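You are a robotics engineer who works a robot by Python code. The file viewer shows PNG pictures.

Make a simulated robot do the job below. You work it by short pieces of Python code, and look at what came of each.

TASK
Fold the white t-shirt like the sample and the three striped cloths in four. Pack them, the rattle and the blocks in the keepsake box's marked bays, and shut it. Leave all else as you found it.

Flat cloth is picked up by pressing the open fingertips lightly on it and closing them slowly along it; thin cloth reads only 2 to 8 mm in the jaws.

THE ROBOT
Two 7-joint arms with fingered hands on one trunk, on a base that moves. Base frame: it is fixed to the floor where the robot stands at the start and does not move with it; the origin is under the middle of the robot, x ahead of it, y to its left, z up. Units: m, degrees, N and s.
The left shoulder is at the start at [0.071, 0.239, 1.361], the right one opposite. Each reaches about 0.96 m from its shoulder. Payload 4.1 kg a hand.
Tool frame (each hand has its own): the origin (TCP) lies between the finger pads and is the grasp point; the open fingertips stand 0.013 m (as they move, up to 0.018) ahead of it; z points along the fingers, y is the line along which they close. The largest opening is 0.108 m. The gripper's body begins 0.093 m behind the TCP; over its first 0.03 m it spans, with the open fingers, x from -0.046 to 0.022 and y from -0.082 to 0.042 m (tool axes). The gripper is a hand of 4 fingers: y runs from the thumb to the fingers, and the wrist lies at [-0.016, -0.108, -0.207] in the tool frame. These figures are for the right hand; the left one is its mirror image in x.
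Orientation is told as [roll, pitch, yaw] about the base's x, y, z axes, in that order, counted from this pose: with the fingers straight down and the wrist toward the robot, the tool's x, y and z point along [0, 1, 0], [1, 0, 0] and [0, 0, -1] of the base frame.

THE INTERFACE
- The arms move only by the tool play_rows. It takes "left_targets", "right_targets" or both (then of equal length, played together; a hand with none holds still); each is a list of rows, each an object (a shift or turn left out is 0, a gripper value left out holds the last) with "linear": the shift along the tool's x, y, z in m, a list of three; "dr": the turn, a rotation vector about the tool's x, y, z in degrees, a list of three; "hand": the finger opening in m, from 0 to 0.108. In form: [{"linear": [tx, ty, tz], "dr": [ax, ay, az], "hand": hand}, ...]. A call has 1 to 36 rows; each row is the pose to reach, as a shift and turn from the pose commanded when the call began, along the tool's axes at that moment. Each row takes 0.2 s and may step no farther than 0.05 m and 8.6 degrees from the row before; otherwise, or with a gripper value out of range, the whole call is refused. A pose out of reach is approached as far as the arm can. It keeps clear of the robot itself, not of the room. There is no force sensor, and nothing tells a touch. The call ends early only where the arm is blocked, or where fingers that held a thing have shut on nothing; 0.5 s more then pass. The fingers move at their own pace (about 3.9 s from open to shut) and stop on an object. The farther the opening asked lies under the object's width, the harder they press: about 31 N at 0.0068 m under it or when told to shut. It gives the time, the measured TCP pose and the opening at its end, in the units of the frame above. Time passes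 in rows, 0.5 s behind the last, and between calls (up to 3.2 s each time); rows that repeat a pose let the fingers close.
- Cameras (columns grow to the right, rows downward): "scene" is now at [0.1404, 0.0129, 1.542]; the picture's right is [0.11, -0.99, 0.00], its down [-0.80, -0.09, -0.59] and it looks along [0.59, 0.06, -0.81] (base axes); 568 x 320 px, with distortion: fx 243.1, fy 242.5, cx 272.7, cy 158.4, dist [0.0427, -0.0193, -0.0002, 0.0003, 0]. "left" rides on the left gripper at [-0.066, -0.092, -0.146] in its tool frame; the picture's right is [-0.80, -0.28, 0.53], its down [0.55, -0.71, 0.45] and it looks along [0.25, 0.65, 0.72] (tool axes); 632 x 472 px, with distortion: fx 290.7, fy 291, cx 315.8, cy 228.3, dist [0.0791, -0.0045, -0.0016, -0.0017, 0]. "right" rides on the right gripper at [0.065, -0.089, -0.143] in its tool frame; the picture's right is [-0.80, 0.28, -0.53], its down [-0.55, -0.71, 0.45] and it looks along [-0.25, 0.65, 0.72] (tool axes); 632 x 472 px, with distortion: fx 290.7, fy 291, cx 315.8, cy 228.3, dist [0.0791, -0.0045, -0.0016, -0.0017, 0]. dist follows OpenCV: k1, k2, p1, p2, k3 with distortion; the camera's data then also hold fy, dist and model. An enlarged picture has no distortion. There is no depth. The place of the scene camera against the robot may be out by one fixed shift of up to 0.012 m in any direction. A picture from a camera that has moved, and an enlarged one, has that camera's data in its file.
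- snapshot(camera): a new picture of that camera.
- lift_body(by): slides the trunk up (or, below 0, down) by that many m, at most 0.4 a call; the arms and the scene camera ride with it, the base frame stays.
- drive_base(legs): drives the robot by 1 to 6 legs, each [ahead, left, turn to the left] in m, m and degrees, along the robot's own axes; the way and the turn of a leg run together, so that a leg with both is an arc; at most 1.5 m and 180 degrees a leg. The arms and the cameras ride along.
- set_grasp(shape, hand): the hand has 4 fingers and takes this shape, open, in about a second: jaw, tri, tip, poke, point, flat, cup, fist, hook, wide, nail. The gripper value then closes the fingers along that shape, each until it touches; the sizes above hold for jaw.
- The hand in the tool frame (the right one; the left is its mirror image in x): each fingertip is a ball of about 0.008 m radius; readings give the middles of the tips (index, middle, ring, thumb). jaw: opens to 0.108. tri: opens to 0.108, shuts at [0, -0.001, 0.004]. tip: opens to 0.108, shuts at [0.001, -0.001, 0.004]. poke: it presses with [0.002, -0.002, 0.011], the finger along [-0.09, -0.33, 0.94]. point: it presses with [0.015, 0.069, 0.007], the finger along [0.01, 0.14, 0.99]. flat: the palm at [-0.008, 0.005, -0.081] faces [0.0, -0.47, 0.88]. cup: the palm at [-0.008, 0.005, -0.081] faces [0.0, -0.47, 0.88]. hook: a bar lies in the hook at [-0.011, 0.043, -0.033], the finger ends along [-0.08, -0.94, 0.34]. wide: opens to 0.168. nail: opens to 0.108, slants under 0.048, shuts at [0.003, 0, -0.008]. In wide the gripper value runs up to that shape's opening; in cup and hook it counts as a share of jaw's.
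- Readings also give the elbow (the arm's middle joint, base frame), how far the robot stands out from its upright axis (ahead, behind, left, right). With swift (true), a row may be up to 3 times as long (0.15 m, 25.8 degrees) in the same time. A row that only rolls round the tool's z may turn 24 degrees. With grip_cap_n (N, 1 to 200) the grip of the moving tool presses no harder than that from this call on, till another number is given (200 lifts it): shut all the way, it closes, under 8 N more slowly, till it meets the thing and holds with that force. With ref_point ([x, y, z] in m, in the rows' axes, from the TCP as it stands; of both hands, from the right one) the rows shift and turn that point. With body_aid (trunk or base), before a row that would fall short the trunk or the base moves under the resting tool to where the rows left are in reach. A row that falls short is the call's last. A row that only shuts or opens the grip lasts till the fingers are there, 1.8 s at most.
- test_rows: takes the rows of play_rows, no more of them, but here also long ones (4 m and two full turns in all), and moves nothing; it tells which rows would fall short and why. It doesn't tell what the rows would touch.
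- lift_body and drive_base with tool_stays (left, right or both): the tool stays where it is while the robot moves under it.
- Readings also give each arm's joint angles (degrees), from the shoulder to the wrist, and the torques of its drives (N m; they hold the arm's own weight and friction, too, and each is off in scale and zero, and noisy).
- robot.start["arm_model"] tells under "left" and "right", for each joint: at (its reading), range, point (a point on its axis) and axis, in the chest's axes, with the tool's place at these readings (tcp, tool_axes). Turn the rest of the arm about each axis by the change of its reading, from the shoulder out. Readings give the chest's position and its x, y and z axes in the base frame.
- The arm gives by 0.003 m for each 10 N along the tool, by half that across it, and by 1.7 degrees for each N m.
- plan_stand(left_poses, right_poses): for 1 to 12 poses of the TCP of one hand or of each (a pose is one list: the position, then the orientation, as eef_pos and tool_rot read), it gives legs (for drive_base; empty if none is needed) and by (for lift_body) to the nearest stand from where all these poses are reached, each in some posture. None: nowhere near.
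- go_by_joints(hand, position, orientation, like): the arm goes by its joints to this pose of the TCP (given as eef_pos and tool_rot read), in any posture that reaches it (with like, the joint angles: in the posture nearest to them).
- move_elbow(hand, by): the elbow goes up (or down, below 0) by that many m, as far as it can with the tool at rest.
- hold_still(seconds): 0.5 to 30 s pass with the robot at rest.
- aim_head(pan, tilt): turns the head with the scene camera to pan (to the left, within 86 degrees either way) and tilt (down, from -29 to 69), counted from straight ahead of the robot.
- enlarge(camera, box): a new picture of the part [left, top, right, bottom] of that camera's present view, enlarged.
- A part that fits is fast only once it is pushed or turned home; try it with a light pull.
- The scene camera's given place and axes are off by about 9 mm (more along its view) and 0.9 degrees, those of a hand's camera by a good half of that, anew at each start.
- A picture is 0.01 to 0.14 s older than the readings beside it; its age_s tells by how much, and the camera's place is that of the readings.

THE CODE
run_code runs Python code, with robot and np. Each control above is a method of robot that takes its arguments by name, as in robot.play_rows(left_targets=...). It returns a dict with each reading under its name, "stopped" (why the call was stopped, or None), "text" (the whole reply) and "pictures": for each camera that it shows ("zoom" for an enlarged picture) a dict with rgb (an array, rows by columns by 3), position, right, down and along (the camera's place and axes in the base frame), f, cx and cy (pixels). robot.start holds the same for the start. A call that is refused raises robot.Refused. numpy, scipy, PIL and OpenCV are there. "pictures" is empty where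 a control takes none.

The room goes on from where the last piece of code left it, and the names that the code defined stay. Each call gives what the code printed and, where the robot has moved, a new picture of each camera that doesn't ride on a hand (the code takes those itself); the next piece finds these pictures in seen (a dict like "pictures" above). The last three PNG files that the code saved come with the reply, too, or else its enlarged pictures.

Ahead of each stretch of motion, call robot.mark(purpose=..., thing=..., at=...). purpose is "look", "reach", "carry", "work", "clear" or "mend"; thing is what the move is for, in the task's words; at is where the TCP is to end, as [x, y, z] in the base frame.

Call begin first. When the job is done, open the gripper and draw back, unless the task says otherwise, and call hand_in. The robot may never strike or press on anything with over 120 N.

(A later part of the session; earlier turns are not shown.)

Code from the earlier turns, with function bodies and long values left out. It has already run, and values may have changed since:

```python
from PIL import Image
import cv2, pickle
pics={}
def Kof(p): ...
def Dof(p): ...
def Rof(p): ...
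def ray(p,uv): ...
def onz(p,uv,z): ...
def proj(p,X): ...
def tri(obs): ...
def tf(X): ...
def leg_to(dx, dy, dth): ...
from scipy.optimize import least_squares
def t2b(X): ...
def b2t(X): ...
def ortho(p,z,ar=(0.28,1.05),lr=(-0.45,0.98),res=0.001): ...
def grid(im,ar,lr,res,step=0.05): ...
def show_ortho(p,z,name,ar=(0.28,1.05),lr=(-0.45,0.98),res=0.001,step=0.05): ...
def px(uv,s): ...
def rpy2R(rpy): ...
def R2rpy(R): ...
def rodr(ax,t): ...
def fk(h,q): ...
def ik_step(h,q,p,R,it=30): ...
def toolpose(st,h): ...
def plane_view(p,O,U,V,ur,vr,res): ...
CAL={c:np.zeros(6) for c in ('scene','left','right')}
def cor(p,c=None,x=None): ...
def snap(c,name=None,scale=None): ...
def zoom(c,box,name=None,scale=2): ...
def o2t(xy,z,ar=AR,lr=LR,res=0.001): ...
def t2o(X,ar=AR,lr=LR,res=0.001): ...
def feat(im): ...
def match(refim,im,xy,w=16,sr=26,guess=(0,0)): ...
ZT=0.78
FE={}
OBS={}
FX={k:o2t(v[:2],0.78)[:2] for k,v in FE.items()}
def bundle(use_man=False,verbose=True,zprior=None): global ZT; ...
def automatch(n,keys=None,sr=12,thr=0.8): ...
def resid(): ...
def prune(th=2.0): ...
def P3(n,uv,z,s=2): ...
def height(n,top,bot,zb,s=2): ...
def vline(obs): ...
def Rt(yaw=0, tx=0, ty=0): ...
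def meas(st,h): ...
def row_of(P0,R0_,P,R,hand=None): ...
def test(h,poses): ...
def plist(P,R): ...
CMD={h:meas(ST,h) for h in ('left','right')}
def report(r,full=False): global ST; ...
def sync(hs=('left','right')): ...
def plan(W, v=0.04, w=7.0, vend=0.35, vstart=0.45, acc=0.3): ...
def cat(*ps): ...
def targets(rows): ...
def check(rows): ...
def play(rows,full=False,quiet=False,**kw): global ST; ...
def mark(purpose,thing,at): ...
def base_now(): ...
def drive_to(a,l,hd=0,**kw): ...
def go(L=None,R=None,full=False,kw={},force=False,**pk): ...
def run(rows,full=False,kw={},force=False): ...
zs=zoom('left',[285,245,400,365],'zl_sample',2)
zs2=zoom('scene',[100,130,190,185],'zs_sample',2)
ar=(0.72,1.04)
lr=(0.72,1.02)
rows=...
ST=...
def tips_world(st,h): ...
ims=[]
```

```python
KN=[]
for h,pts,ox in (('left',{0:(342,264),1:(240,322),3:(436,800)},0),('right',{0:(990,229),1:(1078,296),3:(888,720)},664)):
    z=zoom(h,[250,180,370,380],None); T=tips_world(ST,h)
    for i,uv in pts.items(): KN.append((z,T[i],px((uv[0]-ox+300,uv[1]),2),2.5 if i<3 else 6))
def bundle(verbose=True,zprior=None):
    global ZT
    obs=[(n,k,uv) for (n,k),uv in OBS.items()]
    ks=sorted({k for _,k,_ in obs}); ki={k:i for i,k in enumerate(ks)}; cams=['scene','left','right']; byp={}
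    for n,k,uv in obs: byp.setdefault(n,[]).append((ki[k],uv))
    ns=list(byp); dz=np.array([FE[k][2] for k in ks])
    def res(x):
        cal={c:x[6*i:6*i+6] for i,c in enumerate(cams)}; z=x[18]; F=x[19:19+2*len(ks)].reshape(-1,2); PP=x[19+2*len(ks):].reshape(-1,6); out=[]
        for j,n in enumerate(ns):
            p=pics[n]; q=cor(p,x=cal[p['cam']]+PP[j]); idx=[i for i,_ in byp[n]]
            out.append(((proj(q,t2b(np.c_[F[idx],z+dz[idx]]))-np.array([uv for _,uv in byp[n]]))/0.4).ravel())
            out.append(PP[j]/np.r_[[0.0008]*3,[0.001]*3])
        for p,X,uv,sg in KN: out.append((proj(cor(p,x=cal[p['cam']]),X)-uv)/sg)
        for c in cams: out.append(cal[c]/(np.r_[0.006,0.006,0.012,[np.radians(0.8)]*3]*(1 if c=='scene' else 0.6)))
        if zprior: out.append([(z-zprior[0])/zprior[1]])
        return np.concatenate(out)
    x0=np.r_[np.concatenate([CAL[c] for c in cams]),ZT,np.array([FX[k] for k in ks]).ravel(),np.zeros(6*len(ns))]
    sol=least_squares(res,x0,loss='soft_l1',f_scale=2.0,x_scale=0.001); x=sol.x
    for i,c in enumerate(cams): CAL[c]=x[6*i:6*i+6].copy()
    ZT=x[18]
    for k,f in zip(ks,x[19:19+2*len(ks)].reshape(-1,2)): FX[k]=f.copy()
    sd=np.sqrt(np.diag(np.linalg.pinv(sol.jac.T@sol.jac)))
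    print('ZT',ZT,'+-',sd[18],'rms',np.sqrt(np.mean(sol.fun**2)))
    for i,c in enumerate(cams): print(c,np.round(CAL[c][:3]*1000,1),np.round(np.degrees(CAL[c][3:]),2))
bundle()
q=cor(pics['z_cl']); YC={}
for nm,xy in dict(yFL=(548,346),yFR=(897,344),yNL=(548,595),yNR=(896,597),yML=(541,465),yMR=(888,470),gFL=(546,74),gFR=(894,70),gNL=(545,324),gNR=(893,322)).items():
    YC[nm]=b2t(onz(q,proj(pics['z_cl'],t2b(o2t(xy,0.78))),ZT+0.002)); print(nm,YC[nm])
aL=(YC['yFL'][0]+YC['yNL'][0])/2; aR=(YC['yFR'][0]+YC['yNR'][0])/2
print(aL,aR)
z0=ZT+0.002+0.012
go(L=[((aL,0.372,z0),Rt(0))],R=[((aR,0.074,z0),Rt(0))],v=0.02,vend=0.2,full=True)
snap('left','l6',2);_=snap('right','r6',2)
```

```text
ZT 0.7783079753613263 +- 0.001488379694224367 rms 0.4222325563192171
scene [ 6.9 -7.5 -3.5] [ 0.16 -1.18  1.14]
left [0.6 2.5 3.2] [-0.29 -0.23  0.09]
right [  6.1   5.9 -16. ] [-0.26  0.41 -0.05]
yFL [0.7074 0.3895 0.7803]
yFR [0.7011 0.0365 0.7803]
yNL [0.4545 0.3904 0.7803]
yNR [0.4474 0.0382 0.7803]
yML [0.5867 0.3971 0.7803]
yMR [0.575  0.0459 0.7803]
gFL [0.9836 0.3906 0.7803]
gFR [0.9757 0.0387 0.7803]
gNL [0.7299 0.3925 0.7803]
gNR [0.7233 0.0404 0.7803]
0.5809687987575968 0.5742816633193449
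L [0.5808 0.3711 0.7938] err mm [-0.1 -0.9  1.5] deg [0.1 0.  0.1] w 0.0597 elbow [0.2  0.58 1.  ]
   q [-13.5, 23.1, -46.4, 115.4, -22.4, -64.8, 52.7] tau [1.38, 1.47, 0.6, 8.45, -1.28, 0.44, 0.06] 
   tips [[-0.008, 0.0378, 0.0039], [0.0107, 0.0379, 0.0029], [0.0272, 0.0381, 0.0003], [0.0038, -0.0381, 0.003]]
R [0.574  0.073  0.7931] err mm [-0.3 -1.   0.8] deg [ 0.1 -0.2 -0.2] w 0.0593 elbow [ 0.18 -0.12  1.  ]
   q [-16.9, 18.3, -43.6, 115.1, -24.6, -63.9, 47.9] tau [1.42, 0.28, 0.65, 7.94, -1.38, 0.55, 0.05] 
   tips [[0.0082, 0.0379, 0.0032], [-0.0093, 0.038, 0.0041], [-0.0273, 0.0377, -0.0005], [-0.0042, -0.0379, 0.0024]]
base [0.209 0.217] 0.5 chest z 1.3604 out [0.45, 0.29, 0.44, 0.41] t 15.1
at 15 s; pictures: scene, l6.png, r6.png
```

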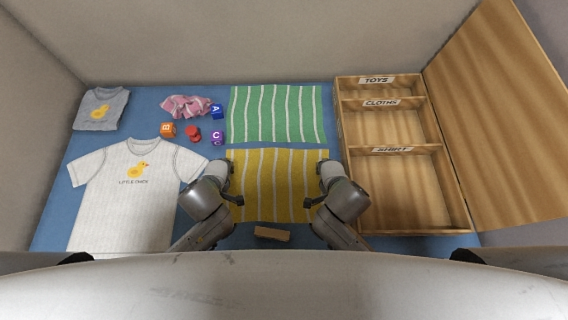

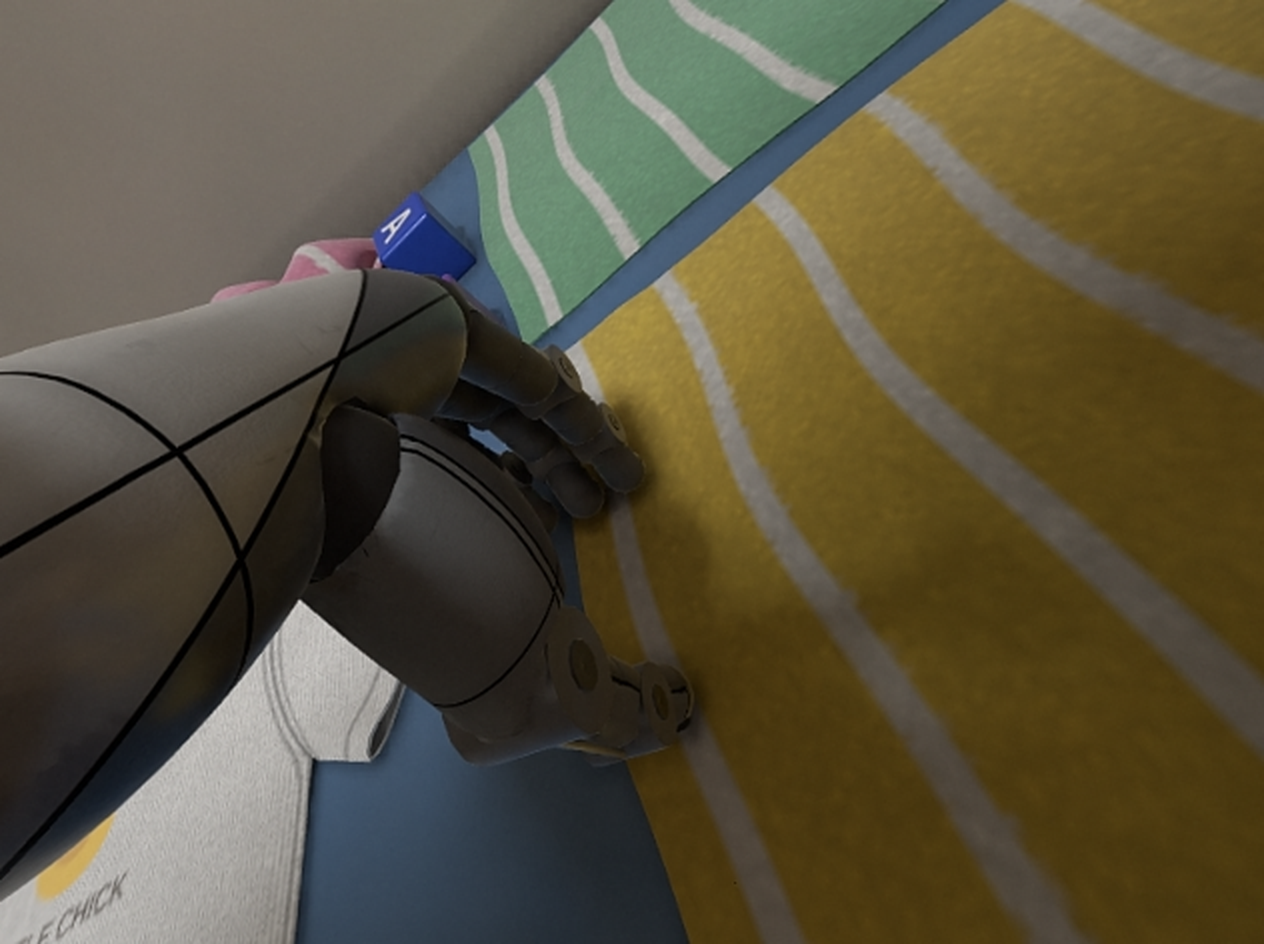

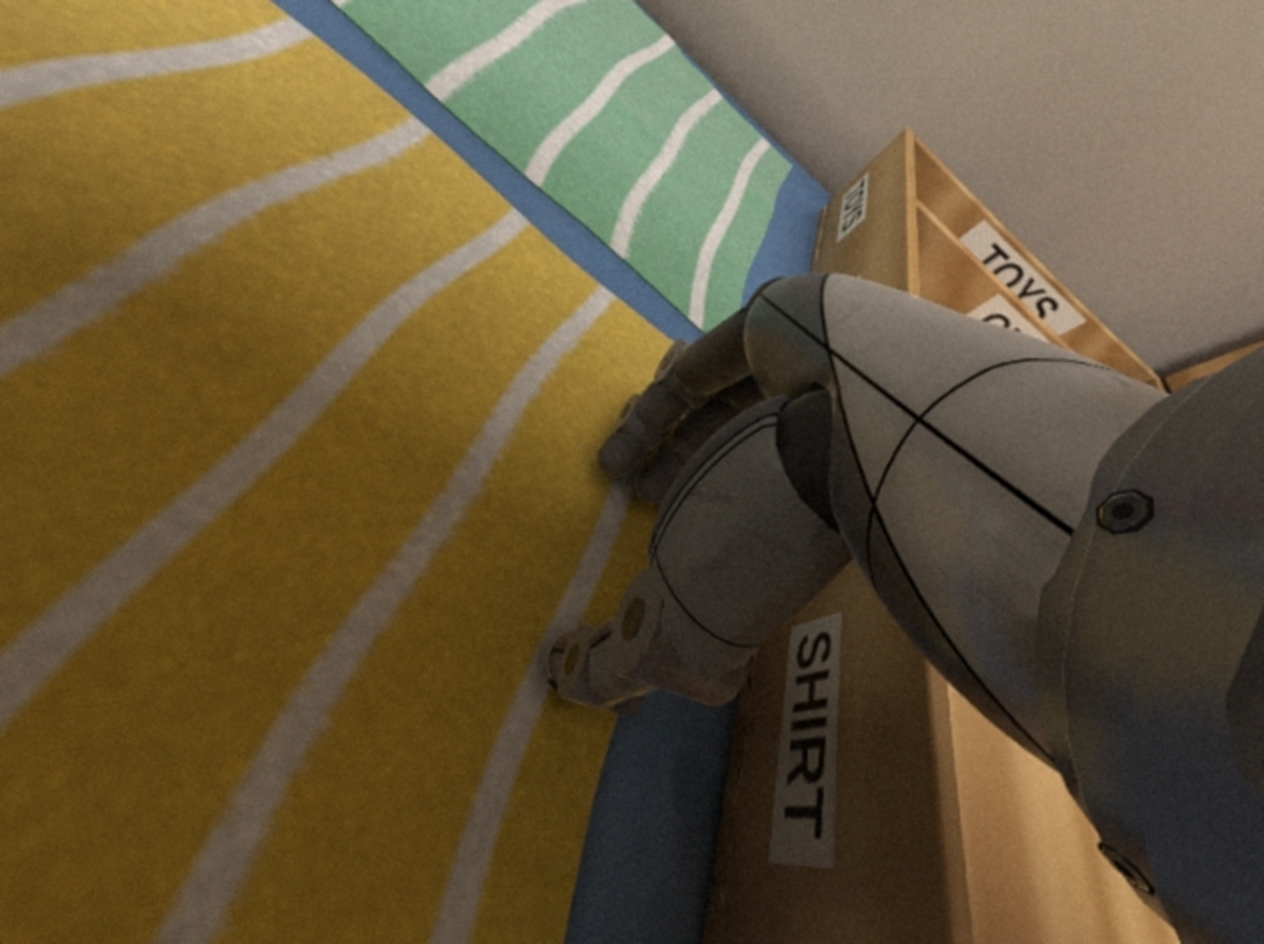

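```python
def shift(d,hs=('left','right'),hand=None,n=1):
    return {h:[(CMD[h][0]+np.array(d)*(i+1)/n,CMD[h][1],hand) for i in range(n)] for h in hs}
_=play(shift((0,0,-0.0035)),full=True)
```

```text
L [0.5809 0.3711 0.7929] err mm [-0.  -0.9  4.1] deg [-0.4 -0.   0.2] w 0.0598 elbow [0.2  0.58 1.01]
   q [-13.6, 23.1, -46.4, 114.9, -22.9, -64.0, 53.0] tau [0.19, 1.23, 0.27, 6.66, -0.59, 0.12, 0.07] 
   tips [[-0.008, 0.0378, 0.0039], [0.0107, 0.0379, 0.0029], [0.0272, 0.0381, 0.0003], [0.0038, -0.0381, 0.003]]
R [0.5738 0.0732 0.7925] err mm [-0.4 -0.8  3.7] deg [-0.3 -0.2 -0.2] w 0.0593 elbow [ 0.18 -0.12  1.  ]
   q [-17.0, 18.2, -43.6, 114.8, -25.1, -63.2, 48.1] tau [-0.37, 0.95, -0.2, 6.01, -0.52, 0.01, -0.04] 
   tips [[0.0082, 0.0379, 0.0032], [-0.0093, 0.038, 0.0041], [-0.0273, 0.0377, -0.0005], [-0.0045, -0.0383, 0.0013]]
base [0.209 0.217] 0.5 chest z 1.3606 out [0.45, 0.29, 0.44, 0.41] t 15.7
at 16 s; pictures: scene
```

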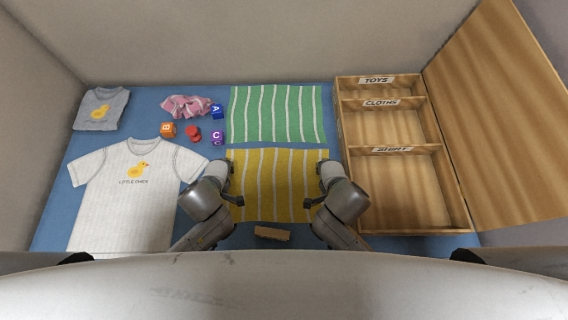

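```python
mark('work','yellow striped cloth',CMD['right'][0])
_=play(shift((0,0,0),hand=0,n=2),full=True)
def hands(name,box=(190,150,450,400),gain=1.6,hs=('left','right')):
    ims=[]
    for h in hs:
        z=zoom(h,box,name+h[0],None); ims.append(np.clip(255*(z['rgb']/255.)**(1/gain),0,255).astype(np.uint8))
    im=Image.fromarray(np.hstack(ims)); im.resize((int(im.width*1.3),int(im.height*1.3)),Image.LANCZOS).save(name+'.png')
hands('h1')
```

```text
L [0.5799 0.3709 0.7948] err mm [-1.1 -1.1  6. ] deg [-0.1 -0.1  0.1] w 0.0 elbow [0.2  0.58 1.01]
   q [-13.5, 23.2, -46.3, 115.4, -22.4, -64.5, 52.8] tau [-0.3, 2.13, 0.15, 4.74, -0.25, -0.11, 0.03] 
   tips [[-0.0093, 0.0041, 0.0051], [0.0073, 0.0048, 0.0043], [0.026, 0.0003, 0.0009], [-0.0007, -0.0092, 0.0046]]
R [0.5737 0.0739 0.7935] err mm [-0.6 -0.1  4.7] deg [-0.  -0.2 -0.2] w 0.0 elbow [ 0.18 -0.12  1.  ]
   q [-16.8, 18.2, -43.6, 115.0, -24.7, -63.8, 47.9] tau [-0.52, 1.15, 0.31, 4.61, -0.44, -0.14, -0.08] 
   tips [[0.009, 0.0018, 0.0034], [-0.0098, 0.0026, 0.0052], [-0.0263, -0.0005, 0.0009], [0.0014, -0.0087, 0.004]]
base [0.209 0.217] 0.5 chest z 1.3606 out [0.43, 0.29, 0.45, 0.41] t 19.6
at 20 s; pictures: scene, h1.png
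```

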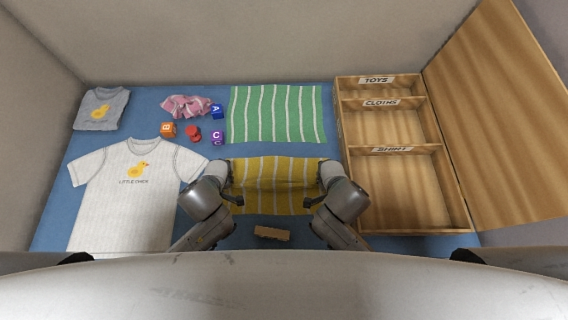

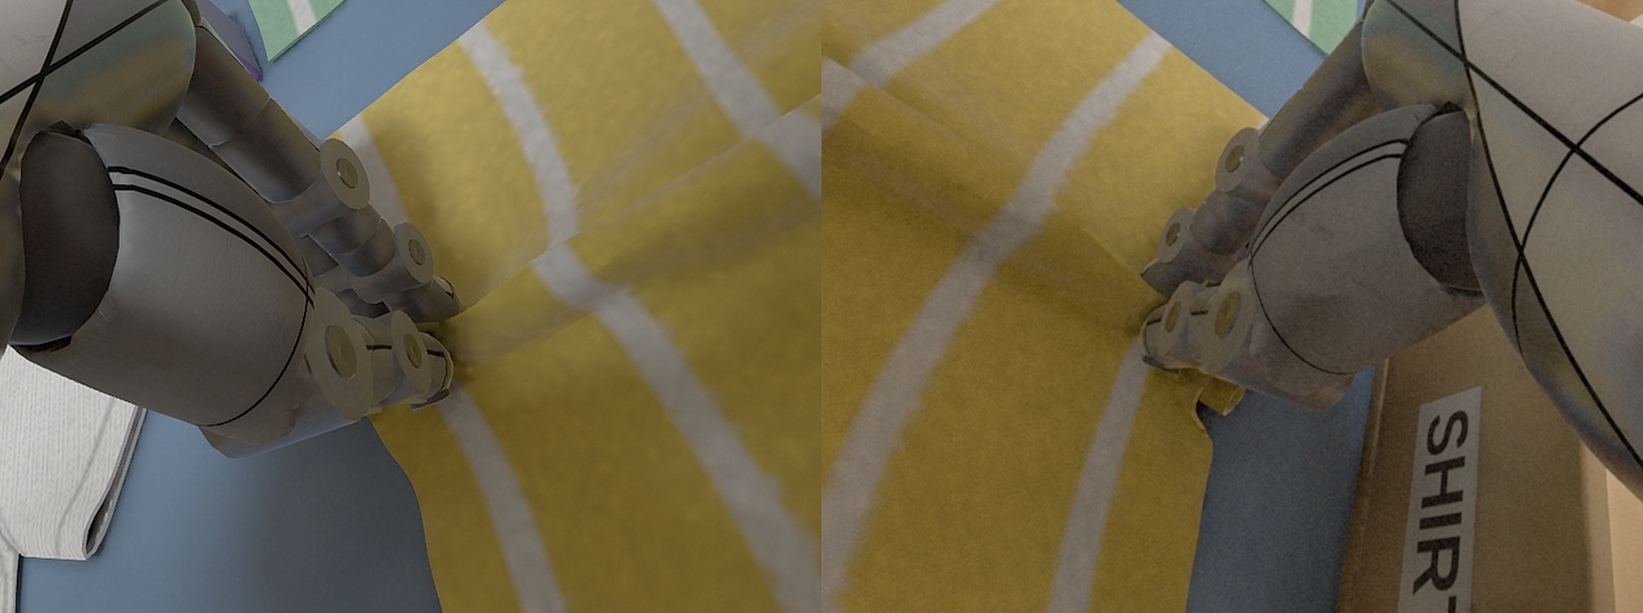

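```python
mark('work','yellow striped cloth',(0.525,0.072,0.925))
go(L=[((0.572,0.373,0.85),Rt(0)),((0.528,0.374,0.925),Rt(0))],R=[((0.567,0.073,0.85),Rt(0)),((0.525,0.072,0.925),Rt(0))],v=0.02,full=True)
snap('left','l7',1.5);snap('right','r7',1.5);_=zoom('scene',[170,120,400,250],'z7')
```

```text
L [0.5272 0.3729 0.9264] err mm [-0.8 -1.1  1.4] deg [0.1 0.  0.1] w 0.0 elbow [0.18 0.59 1.01]
   q [-16.7, 24.1, -50.0, 141.0, -24.4, -86.5, 45.3] tau [0.81, 1.18, 1.52, 8.13, -1.48, 0.28, 0.0] 
   tips [[-0.0093, 0.0041, 0.0051], [0.0075, 0.0019, 0.004], [0.026, 0.0003, 0.0009], [-0.0004, -0.0084, 0.0044]]
R [0.5242 0.0716 0.9257] err mm [-0.8 -0.4  0.7] deg [ 0.1 -0.1 -0.1] w 0.0 elbow [ 0.16 -0.12  1.01]
   q [-20.0, 18.4, -48.3, 140.2, -27.1, -85.5, 39.9] tau [0.72, 0.46, 0.29, 7.74, -1.68, 0.45, -0.09] 
   tips [[0.009, 0.0018, 0.0034], [-0.0082, 0.0029, 0.0047], [-0.0263, -0.0005, 0.0009], [0.0014, -0.0087, 0.004]]
base [0.209 0.217] 0.5 chest z 1.3604 out [0.37, 0.29, 0.45, 0.41] t 22.1
at 23 s; pictures: scene, l7.png, r7.png, z7.png
```

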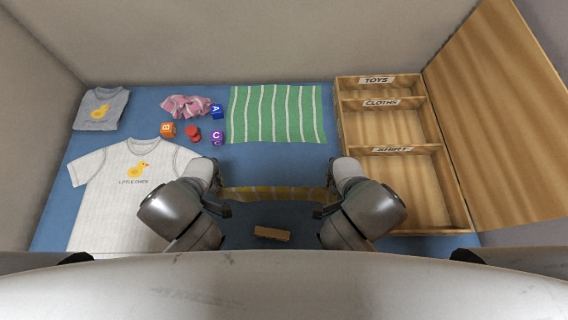

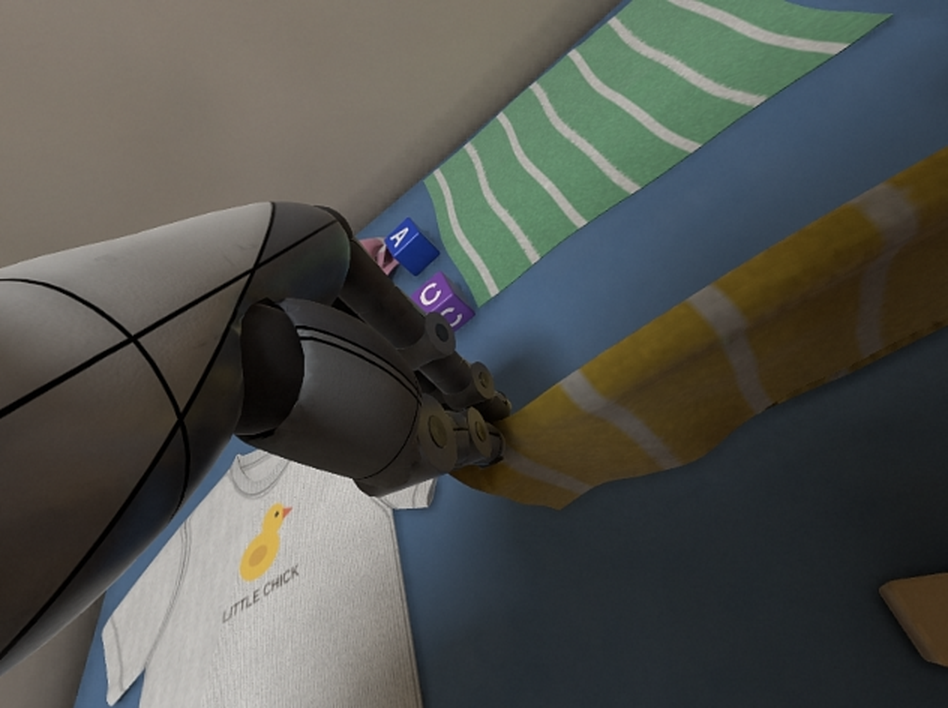

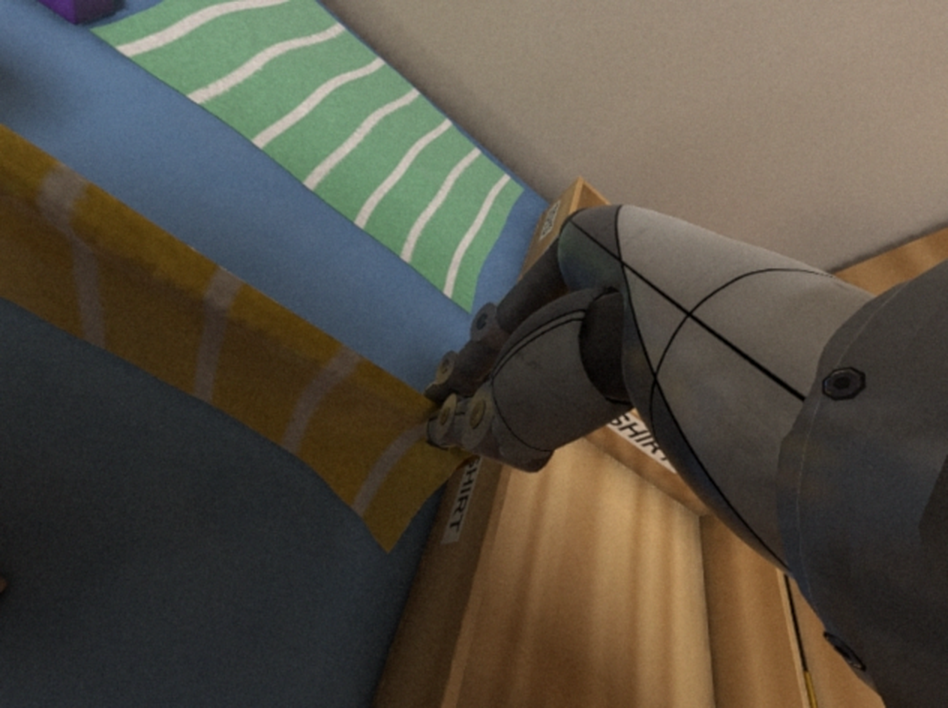

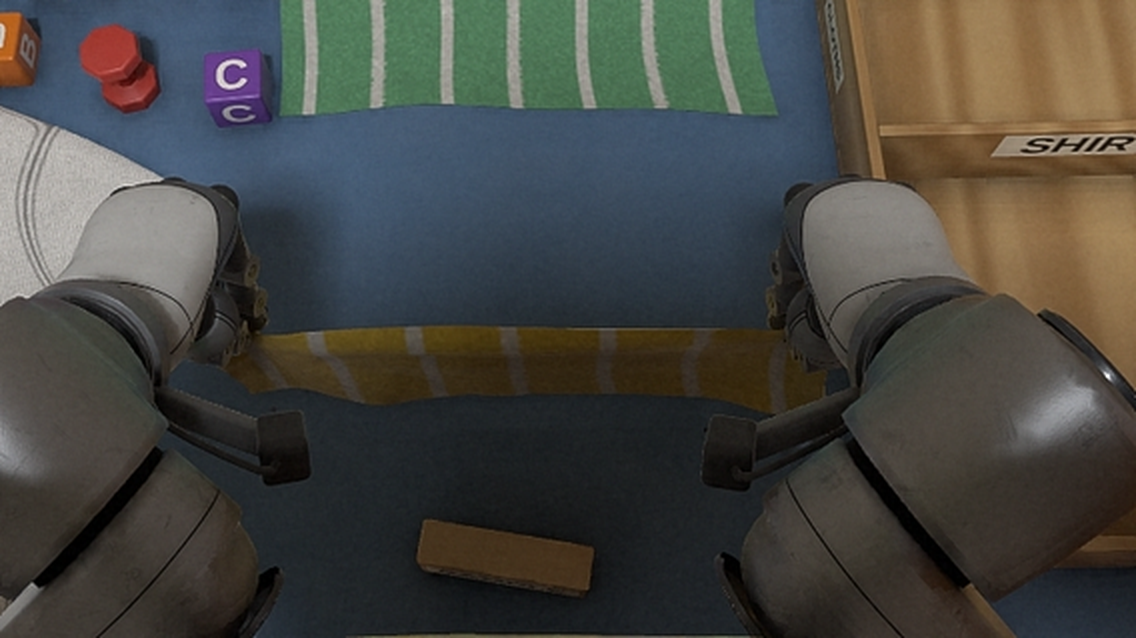

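```python
mark('work','yellow striped cloth',(0.675,0.072,0.802))
def both(pts,lL,lR,yaw=0,daL=0.0,daR=0.0):
    return dict(L=[((a+daL,lL,z),Rt(yaw,0,ty),g) for a,z,ty,g in pts],R=[((a+daR,lR,z),Rt(yaw,0,ty),g) for a,z,ty,g in pts])
go(**both([(0.555,0.888,-5,None),(0.615,0.835,-20,None),(0.675,0.802,-35,None)],0.374,0.072),v=0.02,full=True)
hands('h2',box=(120,130,520,460))
_=zoom('scene',[170,120,400,250],'z8')
```

```text
L [0.6747 0.3724 0.8032] err mm [-0.3 -1.6  1.2] deg [ 0.1  0.  -0.1] w 0.0 elbow [0.4  0.54 1.  ]
   q [14.1, 15.2, -33.2, 98.2, 19.3, -98.9, 38.5] tau [12.62, 2.25, 2.93, 7.86, -1.22, 0.04, 0.04] 
   tips [[-0.0122, 0.0074, 0.0059], [0.0128, 0.0024, 0.0041], [0.0272, -0.0014, 0.0003], [-0.0028, -0.0011, 0.0016]]
R [0.6746 0.0718 0.803 ] err mm [-0.4 -0.2  1. ] deg [ 0.3 -0.  -0.2] w 0.0 elbow [ 0.4  -0.09  1.  ]
   q [13.5, 13.0, -31.9, 97.7, 17.4, -99.7, 37.4] tau [13.53, 1.55, 2.6, 7.76, -1.28, 0.13, -0.02] 
   tips [[0.009, 0.0018, 0.0034], [-0.0082, 0.0029, 0.0047], [-0.0263, -0.0005, 0.0009], [0.001, -0.0076, 0.0031]]
base [0.209 0.217] 0.5 chest z 1.3599 out [0.56, 0.29, 0.39, 0.38] t 25.8
at 26 s; pictures: scene, h2.png, z8.png
```

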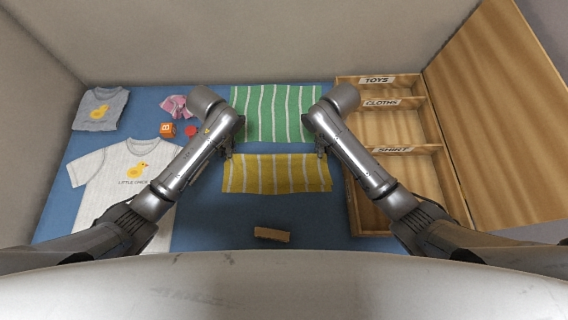

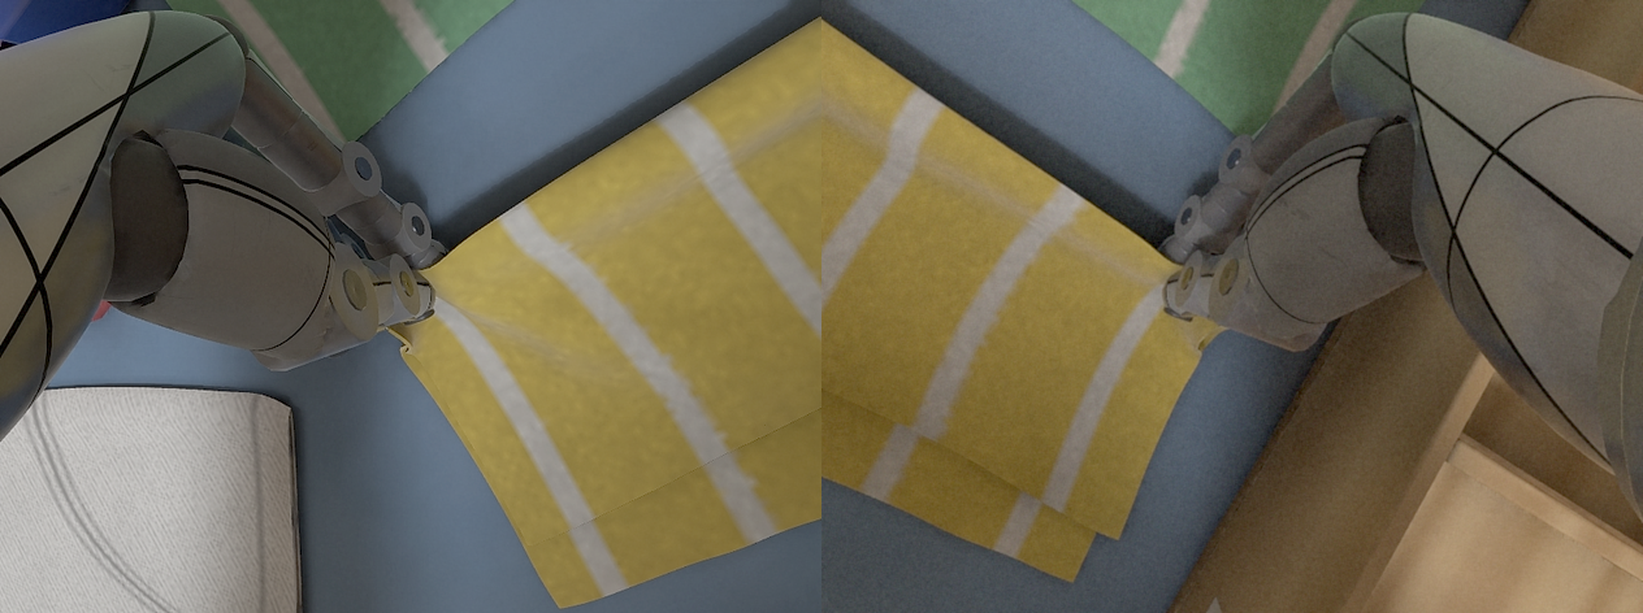

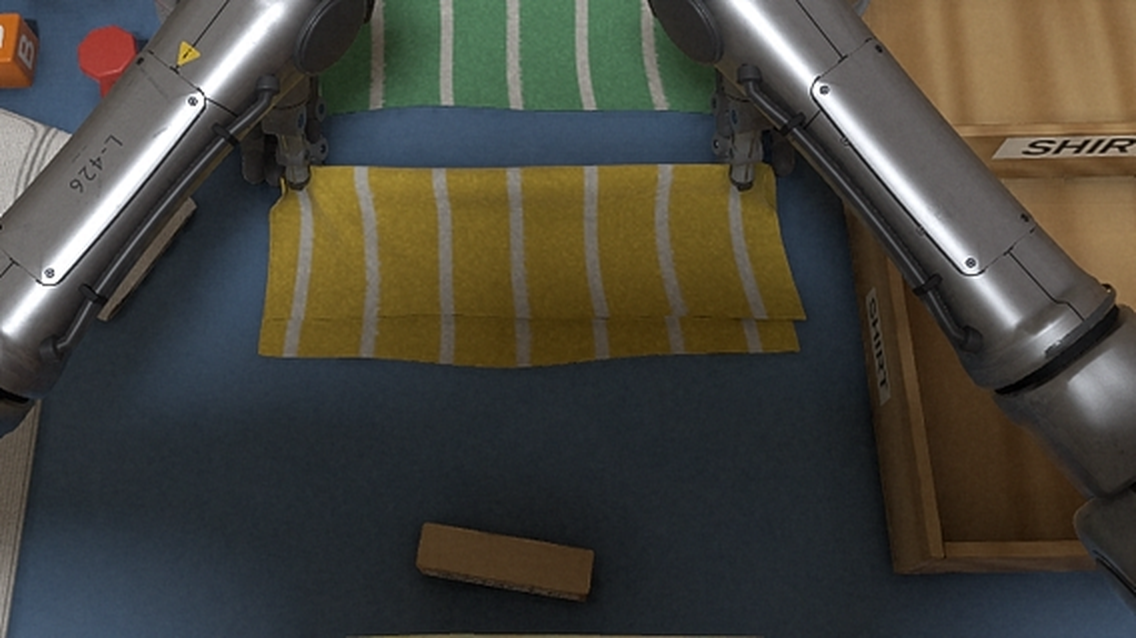

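```python
ar=(0.48,0.76);lr=(0.0,0.44)
print(seen.keys())
pl=snap('left','l8');pr=snap('right','r8')
def br(im,g=1.5): return np.clip(255*(im/255.)**(1/g),0,255).astype(np.uint8)
def multi(ps,z,ar,lr,res,name,step=0.02,cols=2,g=1.4):
    ims=[grid(br(ortho(cor(p),z,ar,lr,res),g),ar,lr,res,step) for p in ps]
    while len(ims)%cols: ims.append(ims[0]*0)
    Image.fromarray(np.vstack([np.hstack(ims[i:i+cols]) for i in range(0,len(ims),cols)])).save(name+'.png')
multi([pics['z8'],pl,pr],0.782,ar,lr,0.00055,'m1')
multi([pics['h1l'],pics['h1r']],0.781,(0.44,0.74),lr,0.00055,'m2')
```

```text
dict_keys(['scene'])
at 26 s; pictures: m1.png, m2.png
```

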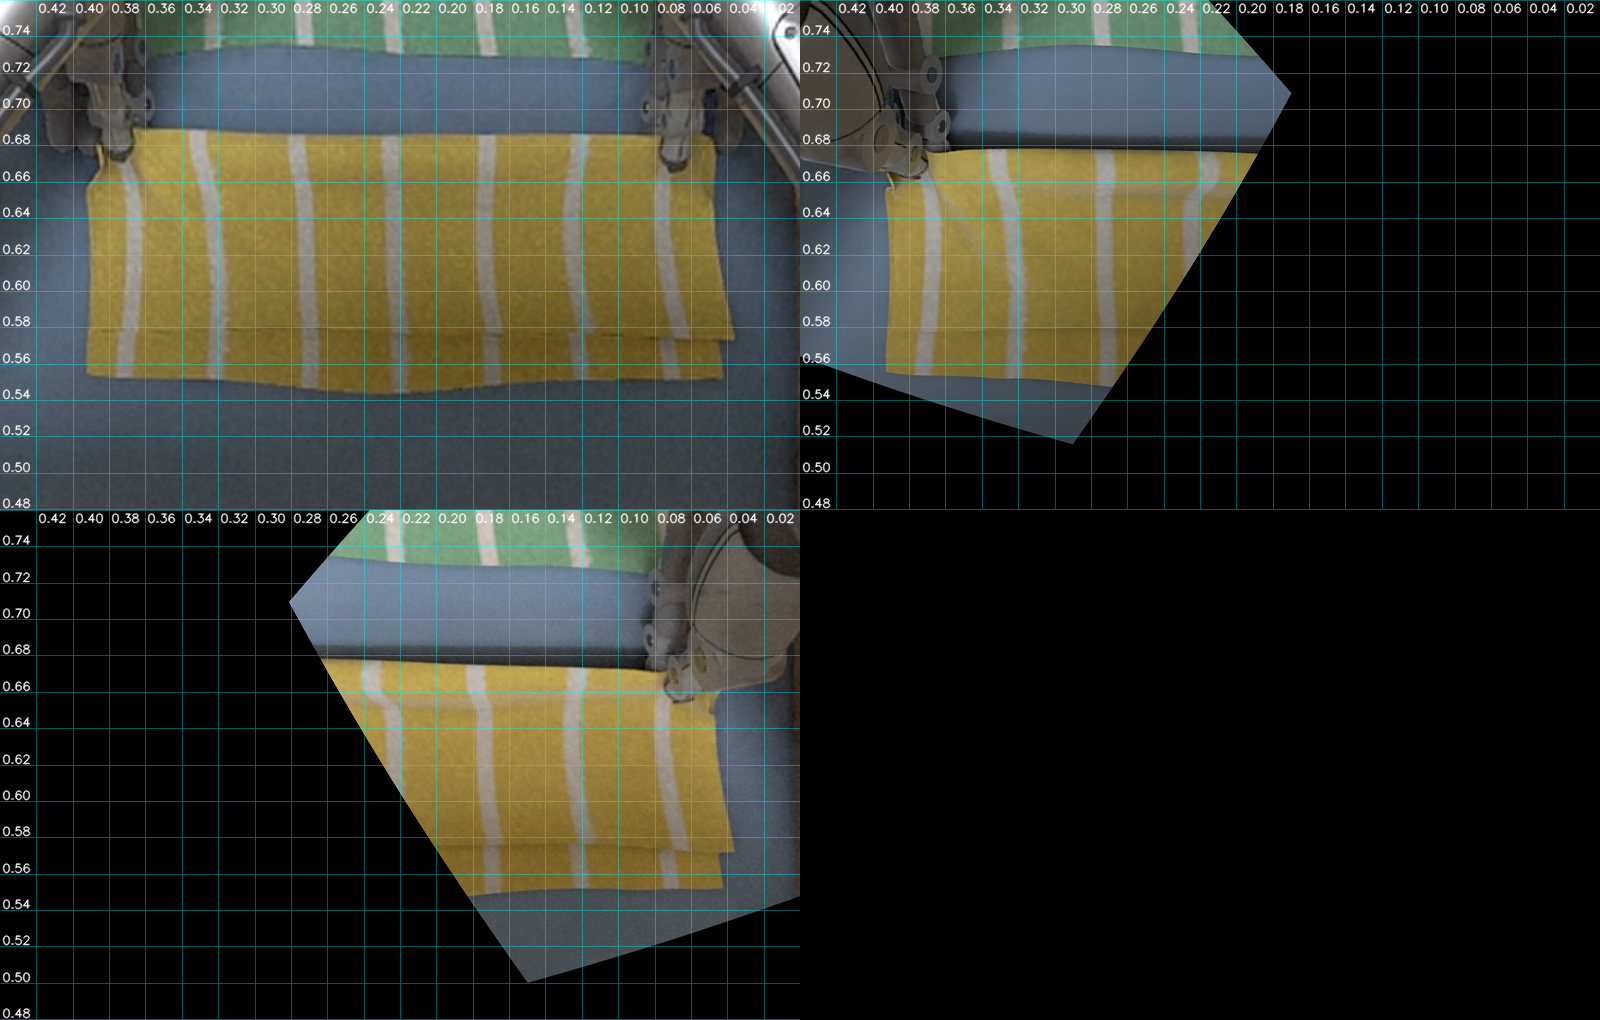

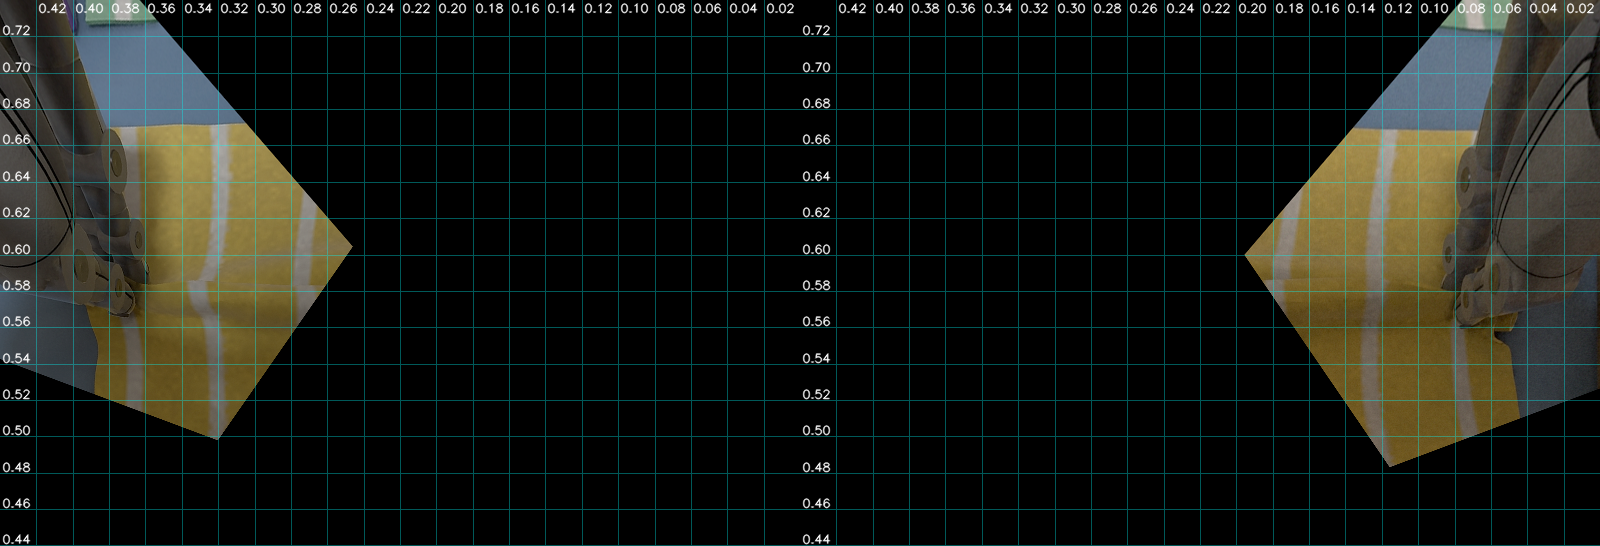

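```python
mark('clear','yellow striped cloth',(0.69,0.075,0.83))
rel={h:[(CMD[h][0]+np.array(d),CMD[h][1],0.045) for d in [(0,0,0.001),(0.001,0,0.002),(0.003,0,0.003),(0.005,0,0.004),(0.008,0,0.005),(0.012,0,0.007)]] for h in CMD}
play(rel,full=True)
hands('h3',box=(120,130,520,460))
mark('mend','yellow striped cloth',(0.63,0.10,0.81))
go(L=[((0.694,0.368,0.835),Rt(0,0,-25)),((0.655,0.352,0.835),Rt(0,0,0)),((0.632,0.345,0.808),Rt(0,0,12))],
   R=[((0.694,0.078,0.835),Rt(0,0,-25)),((0.653,0.098,0.835),Rt(0,0,0)),((0.629,0.105,0.808),Rt(0,0,12))],v=0.03,full=True)
multi([zoom('scene',[170,120,400,250]),snap('left'),snap('right')],0.782,ar,lr,0.00055,'m1')
```

```text
L [0.6866 0.3732 0.8104] err mm [-0.4 -0.8  1.4] deg [-0.1  0.1 -0.1] w 0.0456 elbow [0.41 0.53 1.01]
   q [15.7, 15.1, -32.6, 97.2, 20.0, -99.4, 38.2] tau [13.46, 1.74, 2.78, 7.82, -1.04, 0.08, 0.08] 
   tips [[-0.0087, 0.03, 0.0038], [0.0102, 0.0301, 0.004], [0.0268, 0.0313, 0.0007], [0.0029, -0.0315, 0.0031]]
R [0.6867 0.0718 0.8101] err mm [-0.3 -0.2  1.1] deg [ 0.1 -0.  -0.2] w 0.0466 elbow [ 0.41 -0.08  1.  ]
   q [15.2, 12.9, -31.2, 96.7, 18.0, -100.2, 37.1] tau [13.99, 0.85, 2.51, 7.49, -1.05, 0.26, -0.02] 
   tips [[0.0088, 0.0326, 0.0045], [-0.0096, 0.0309, 0.0039], [-0.0283, 0.0311, -0.0002], [-0.0033, -0.0305, 0.0031]]
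base [0.209 0.217] 0.5 chest z 1.3599 out [0.58, 0.29, 0.39, 0.38] t 27.7
L [0.6315 0.3437 0.8096] err mm [-0.5 -1.3  1.6] deg [0.1 0.1 0. ] w 0.0456 elbow [0.21 0.55 0.99]
   q [-12.0, 18.5, -46.0, 109.0, -35.6, -55.7, 58.3] tau [2.78, 0.06, 1.14, 8.71, -1.31, 0.57, 0.15] 
   tips [[-0.0087, 0.03, 0.0038], [0.0102, 0.0301, 0.004], [0.0268, 0.0313, 0.0007], [0.0029, -0.0315, 0.0031]]
R [0.6286 0.1044 0.8089] err mm [-0.4 -0.6  0.9] deg [-0.  -0.2 -0.1] w 0.0452 elbow [ 0.21 -0.11  0.99]
   q [-12.7, 16.5, -46.2, 108.3, -37.5, -55.9, 58.2] tau [3.54, -0.17, 1.0, 8.63, -1.46, 0.67, 0.03] 
   tips [[0.0076, 0.0297, 0.0042], [-0.0096, 0.0309, 0.0039], [-0.0283, 0.0311, -0.0002], [-0.0033, -0.0305, 0.0031]]
base [0.209 0.217] 0.5 chest z 1.3602 out [0.49, 0.29, 0.41, 0.4] t 30.1
at 30 s; pictures: scene, h3.png, m1.png
```

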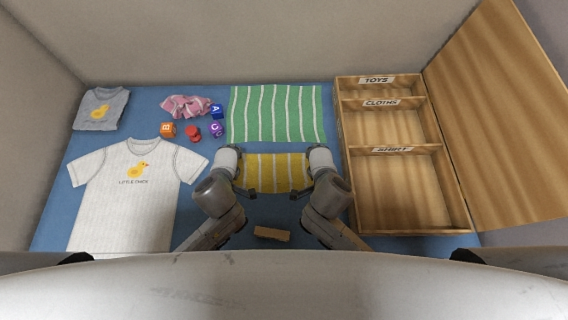

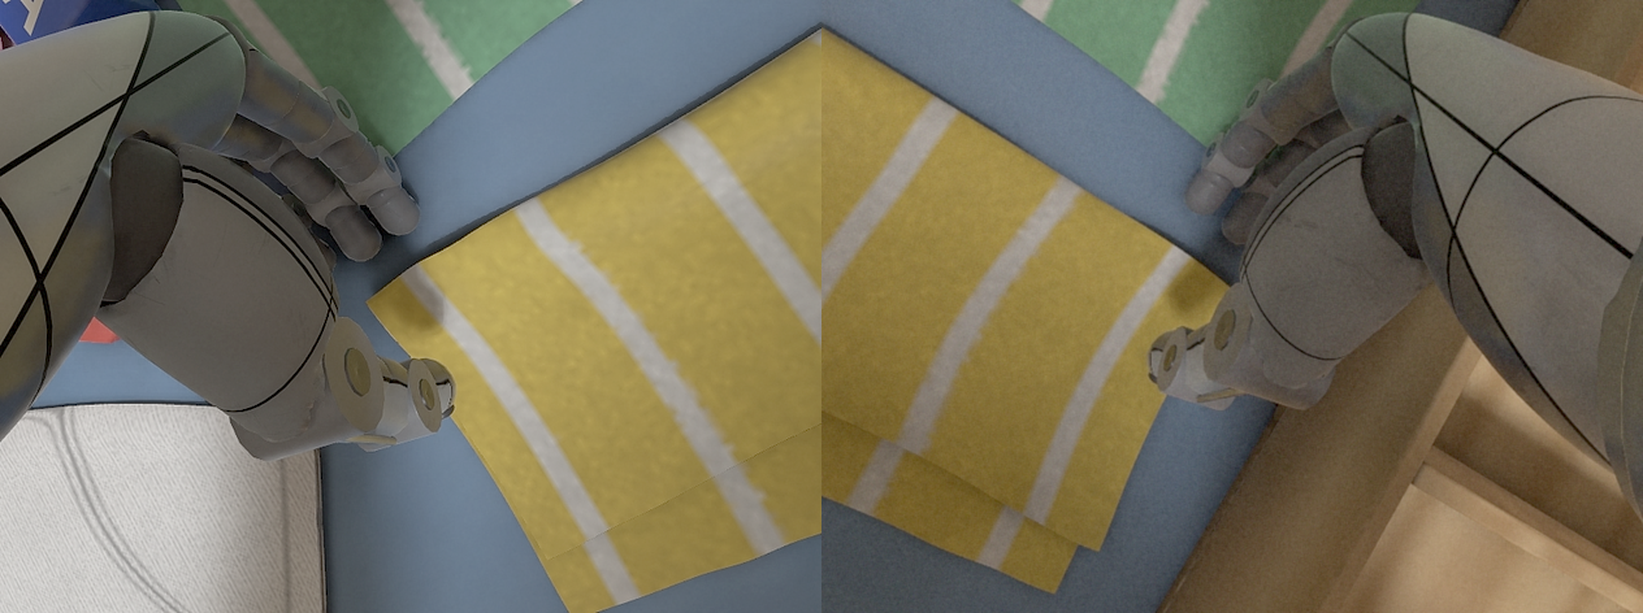

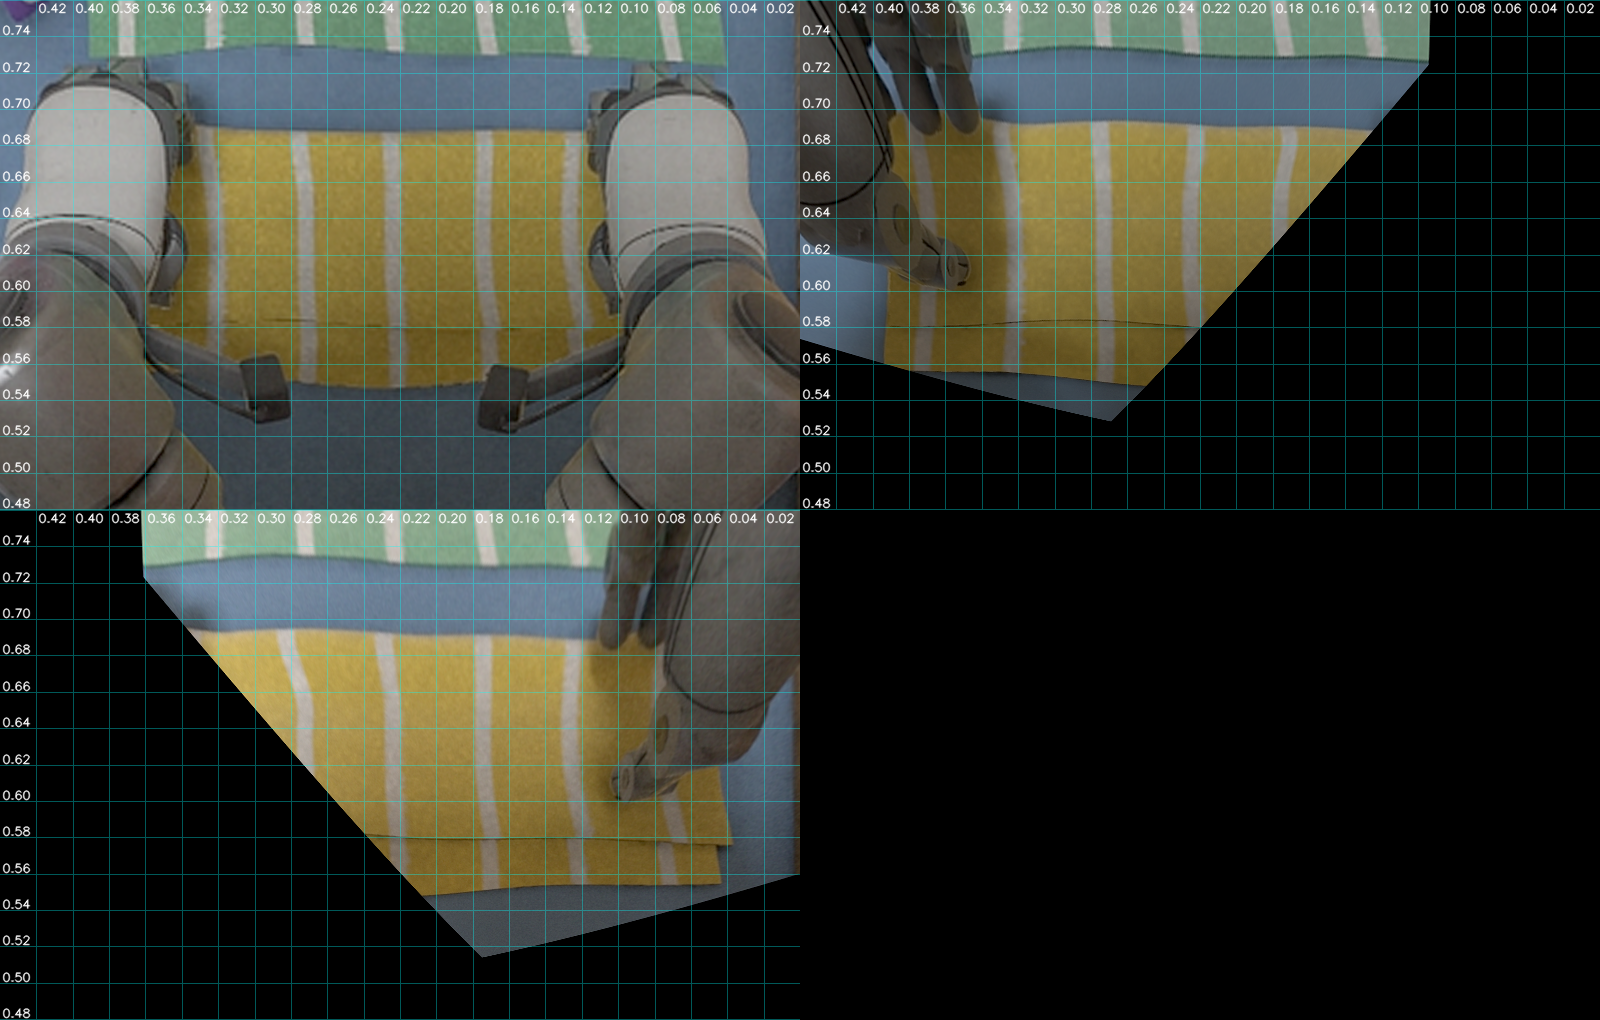

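```python
mark('mend','yellow striped cloth',(0.605,0.105,0.799))
rows={h:[(np.array([CMD[h][0][0]+da,CMD[h][0][1],z]),CMD[h][1],None) for da,z in [(0,0.802),(-0.001,0.7985),(-0.004,0.798),(-0.010,0.798),(-0.016,0.798),(-0.021,0.798),(-0.023,0.798)]] for h in CMD}
play(rows,full=True)
multi([zoom('scene',[170,120,400,250]),snap('left'),snap('right')],0.782,ar,lr,0.00055,'m1')
```

```text
L [0.608  0.3439 0.8   ] err mm [-1.  -1.1  2. ] deg [ 0.3  0.  -0.1] w 0.0447 elbow [0.19 0.56 1.  ]
   q [-14.9, 19.1, -46.8, 108.8, -38.5, -53.9, 60.4] tau [0.28, 0.27, 0.15, 7.72, -0.95, 0.07, 0.06] 
   tips [[-0.0087, 0.03, 0.0038], [0.0102, 0.0301, 0.004], [0.0268, 0.0313, 0.0007], [0.0015, -0.0297, 0.0023]]
R [0.6059 0.105  0.7998] err mm [-0.1  0.   1.8] deg [ 0.1  0.  -0.1] w 0.0449 elbow [ 0.19 -0.11  1.  ]
   q [-15.9, 16.5, -46.6, 108.0, -40.5, -53.7, 59.7] tau [0.95, 0.29, -0.12, 6.77, -0.67, 0.09, -0.08] 
   tips [[0.0076, 0.0297, 0.0042], [-0.0096, 0.0309, 0.0039], [-0.0283, 0.0311, -0.0002], [-0.0025, -0.03, 0.0034]]
base [0.209 0.217] 0.5 chest z 1.3605 out [0.46, 0.29, 0.42, 0.4] t 31.9
at 32 s; pictures: scene, m1.png
```

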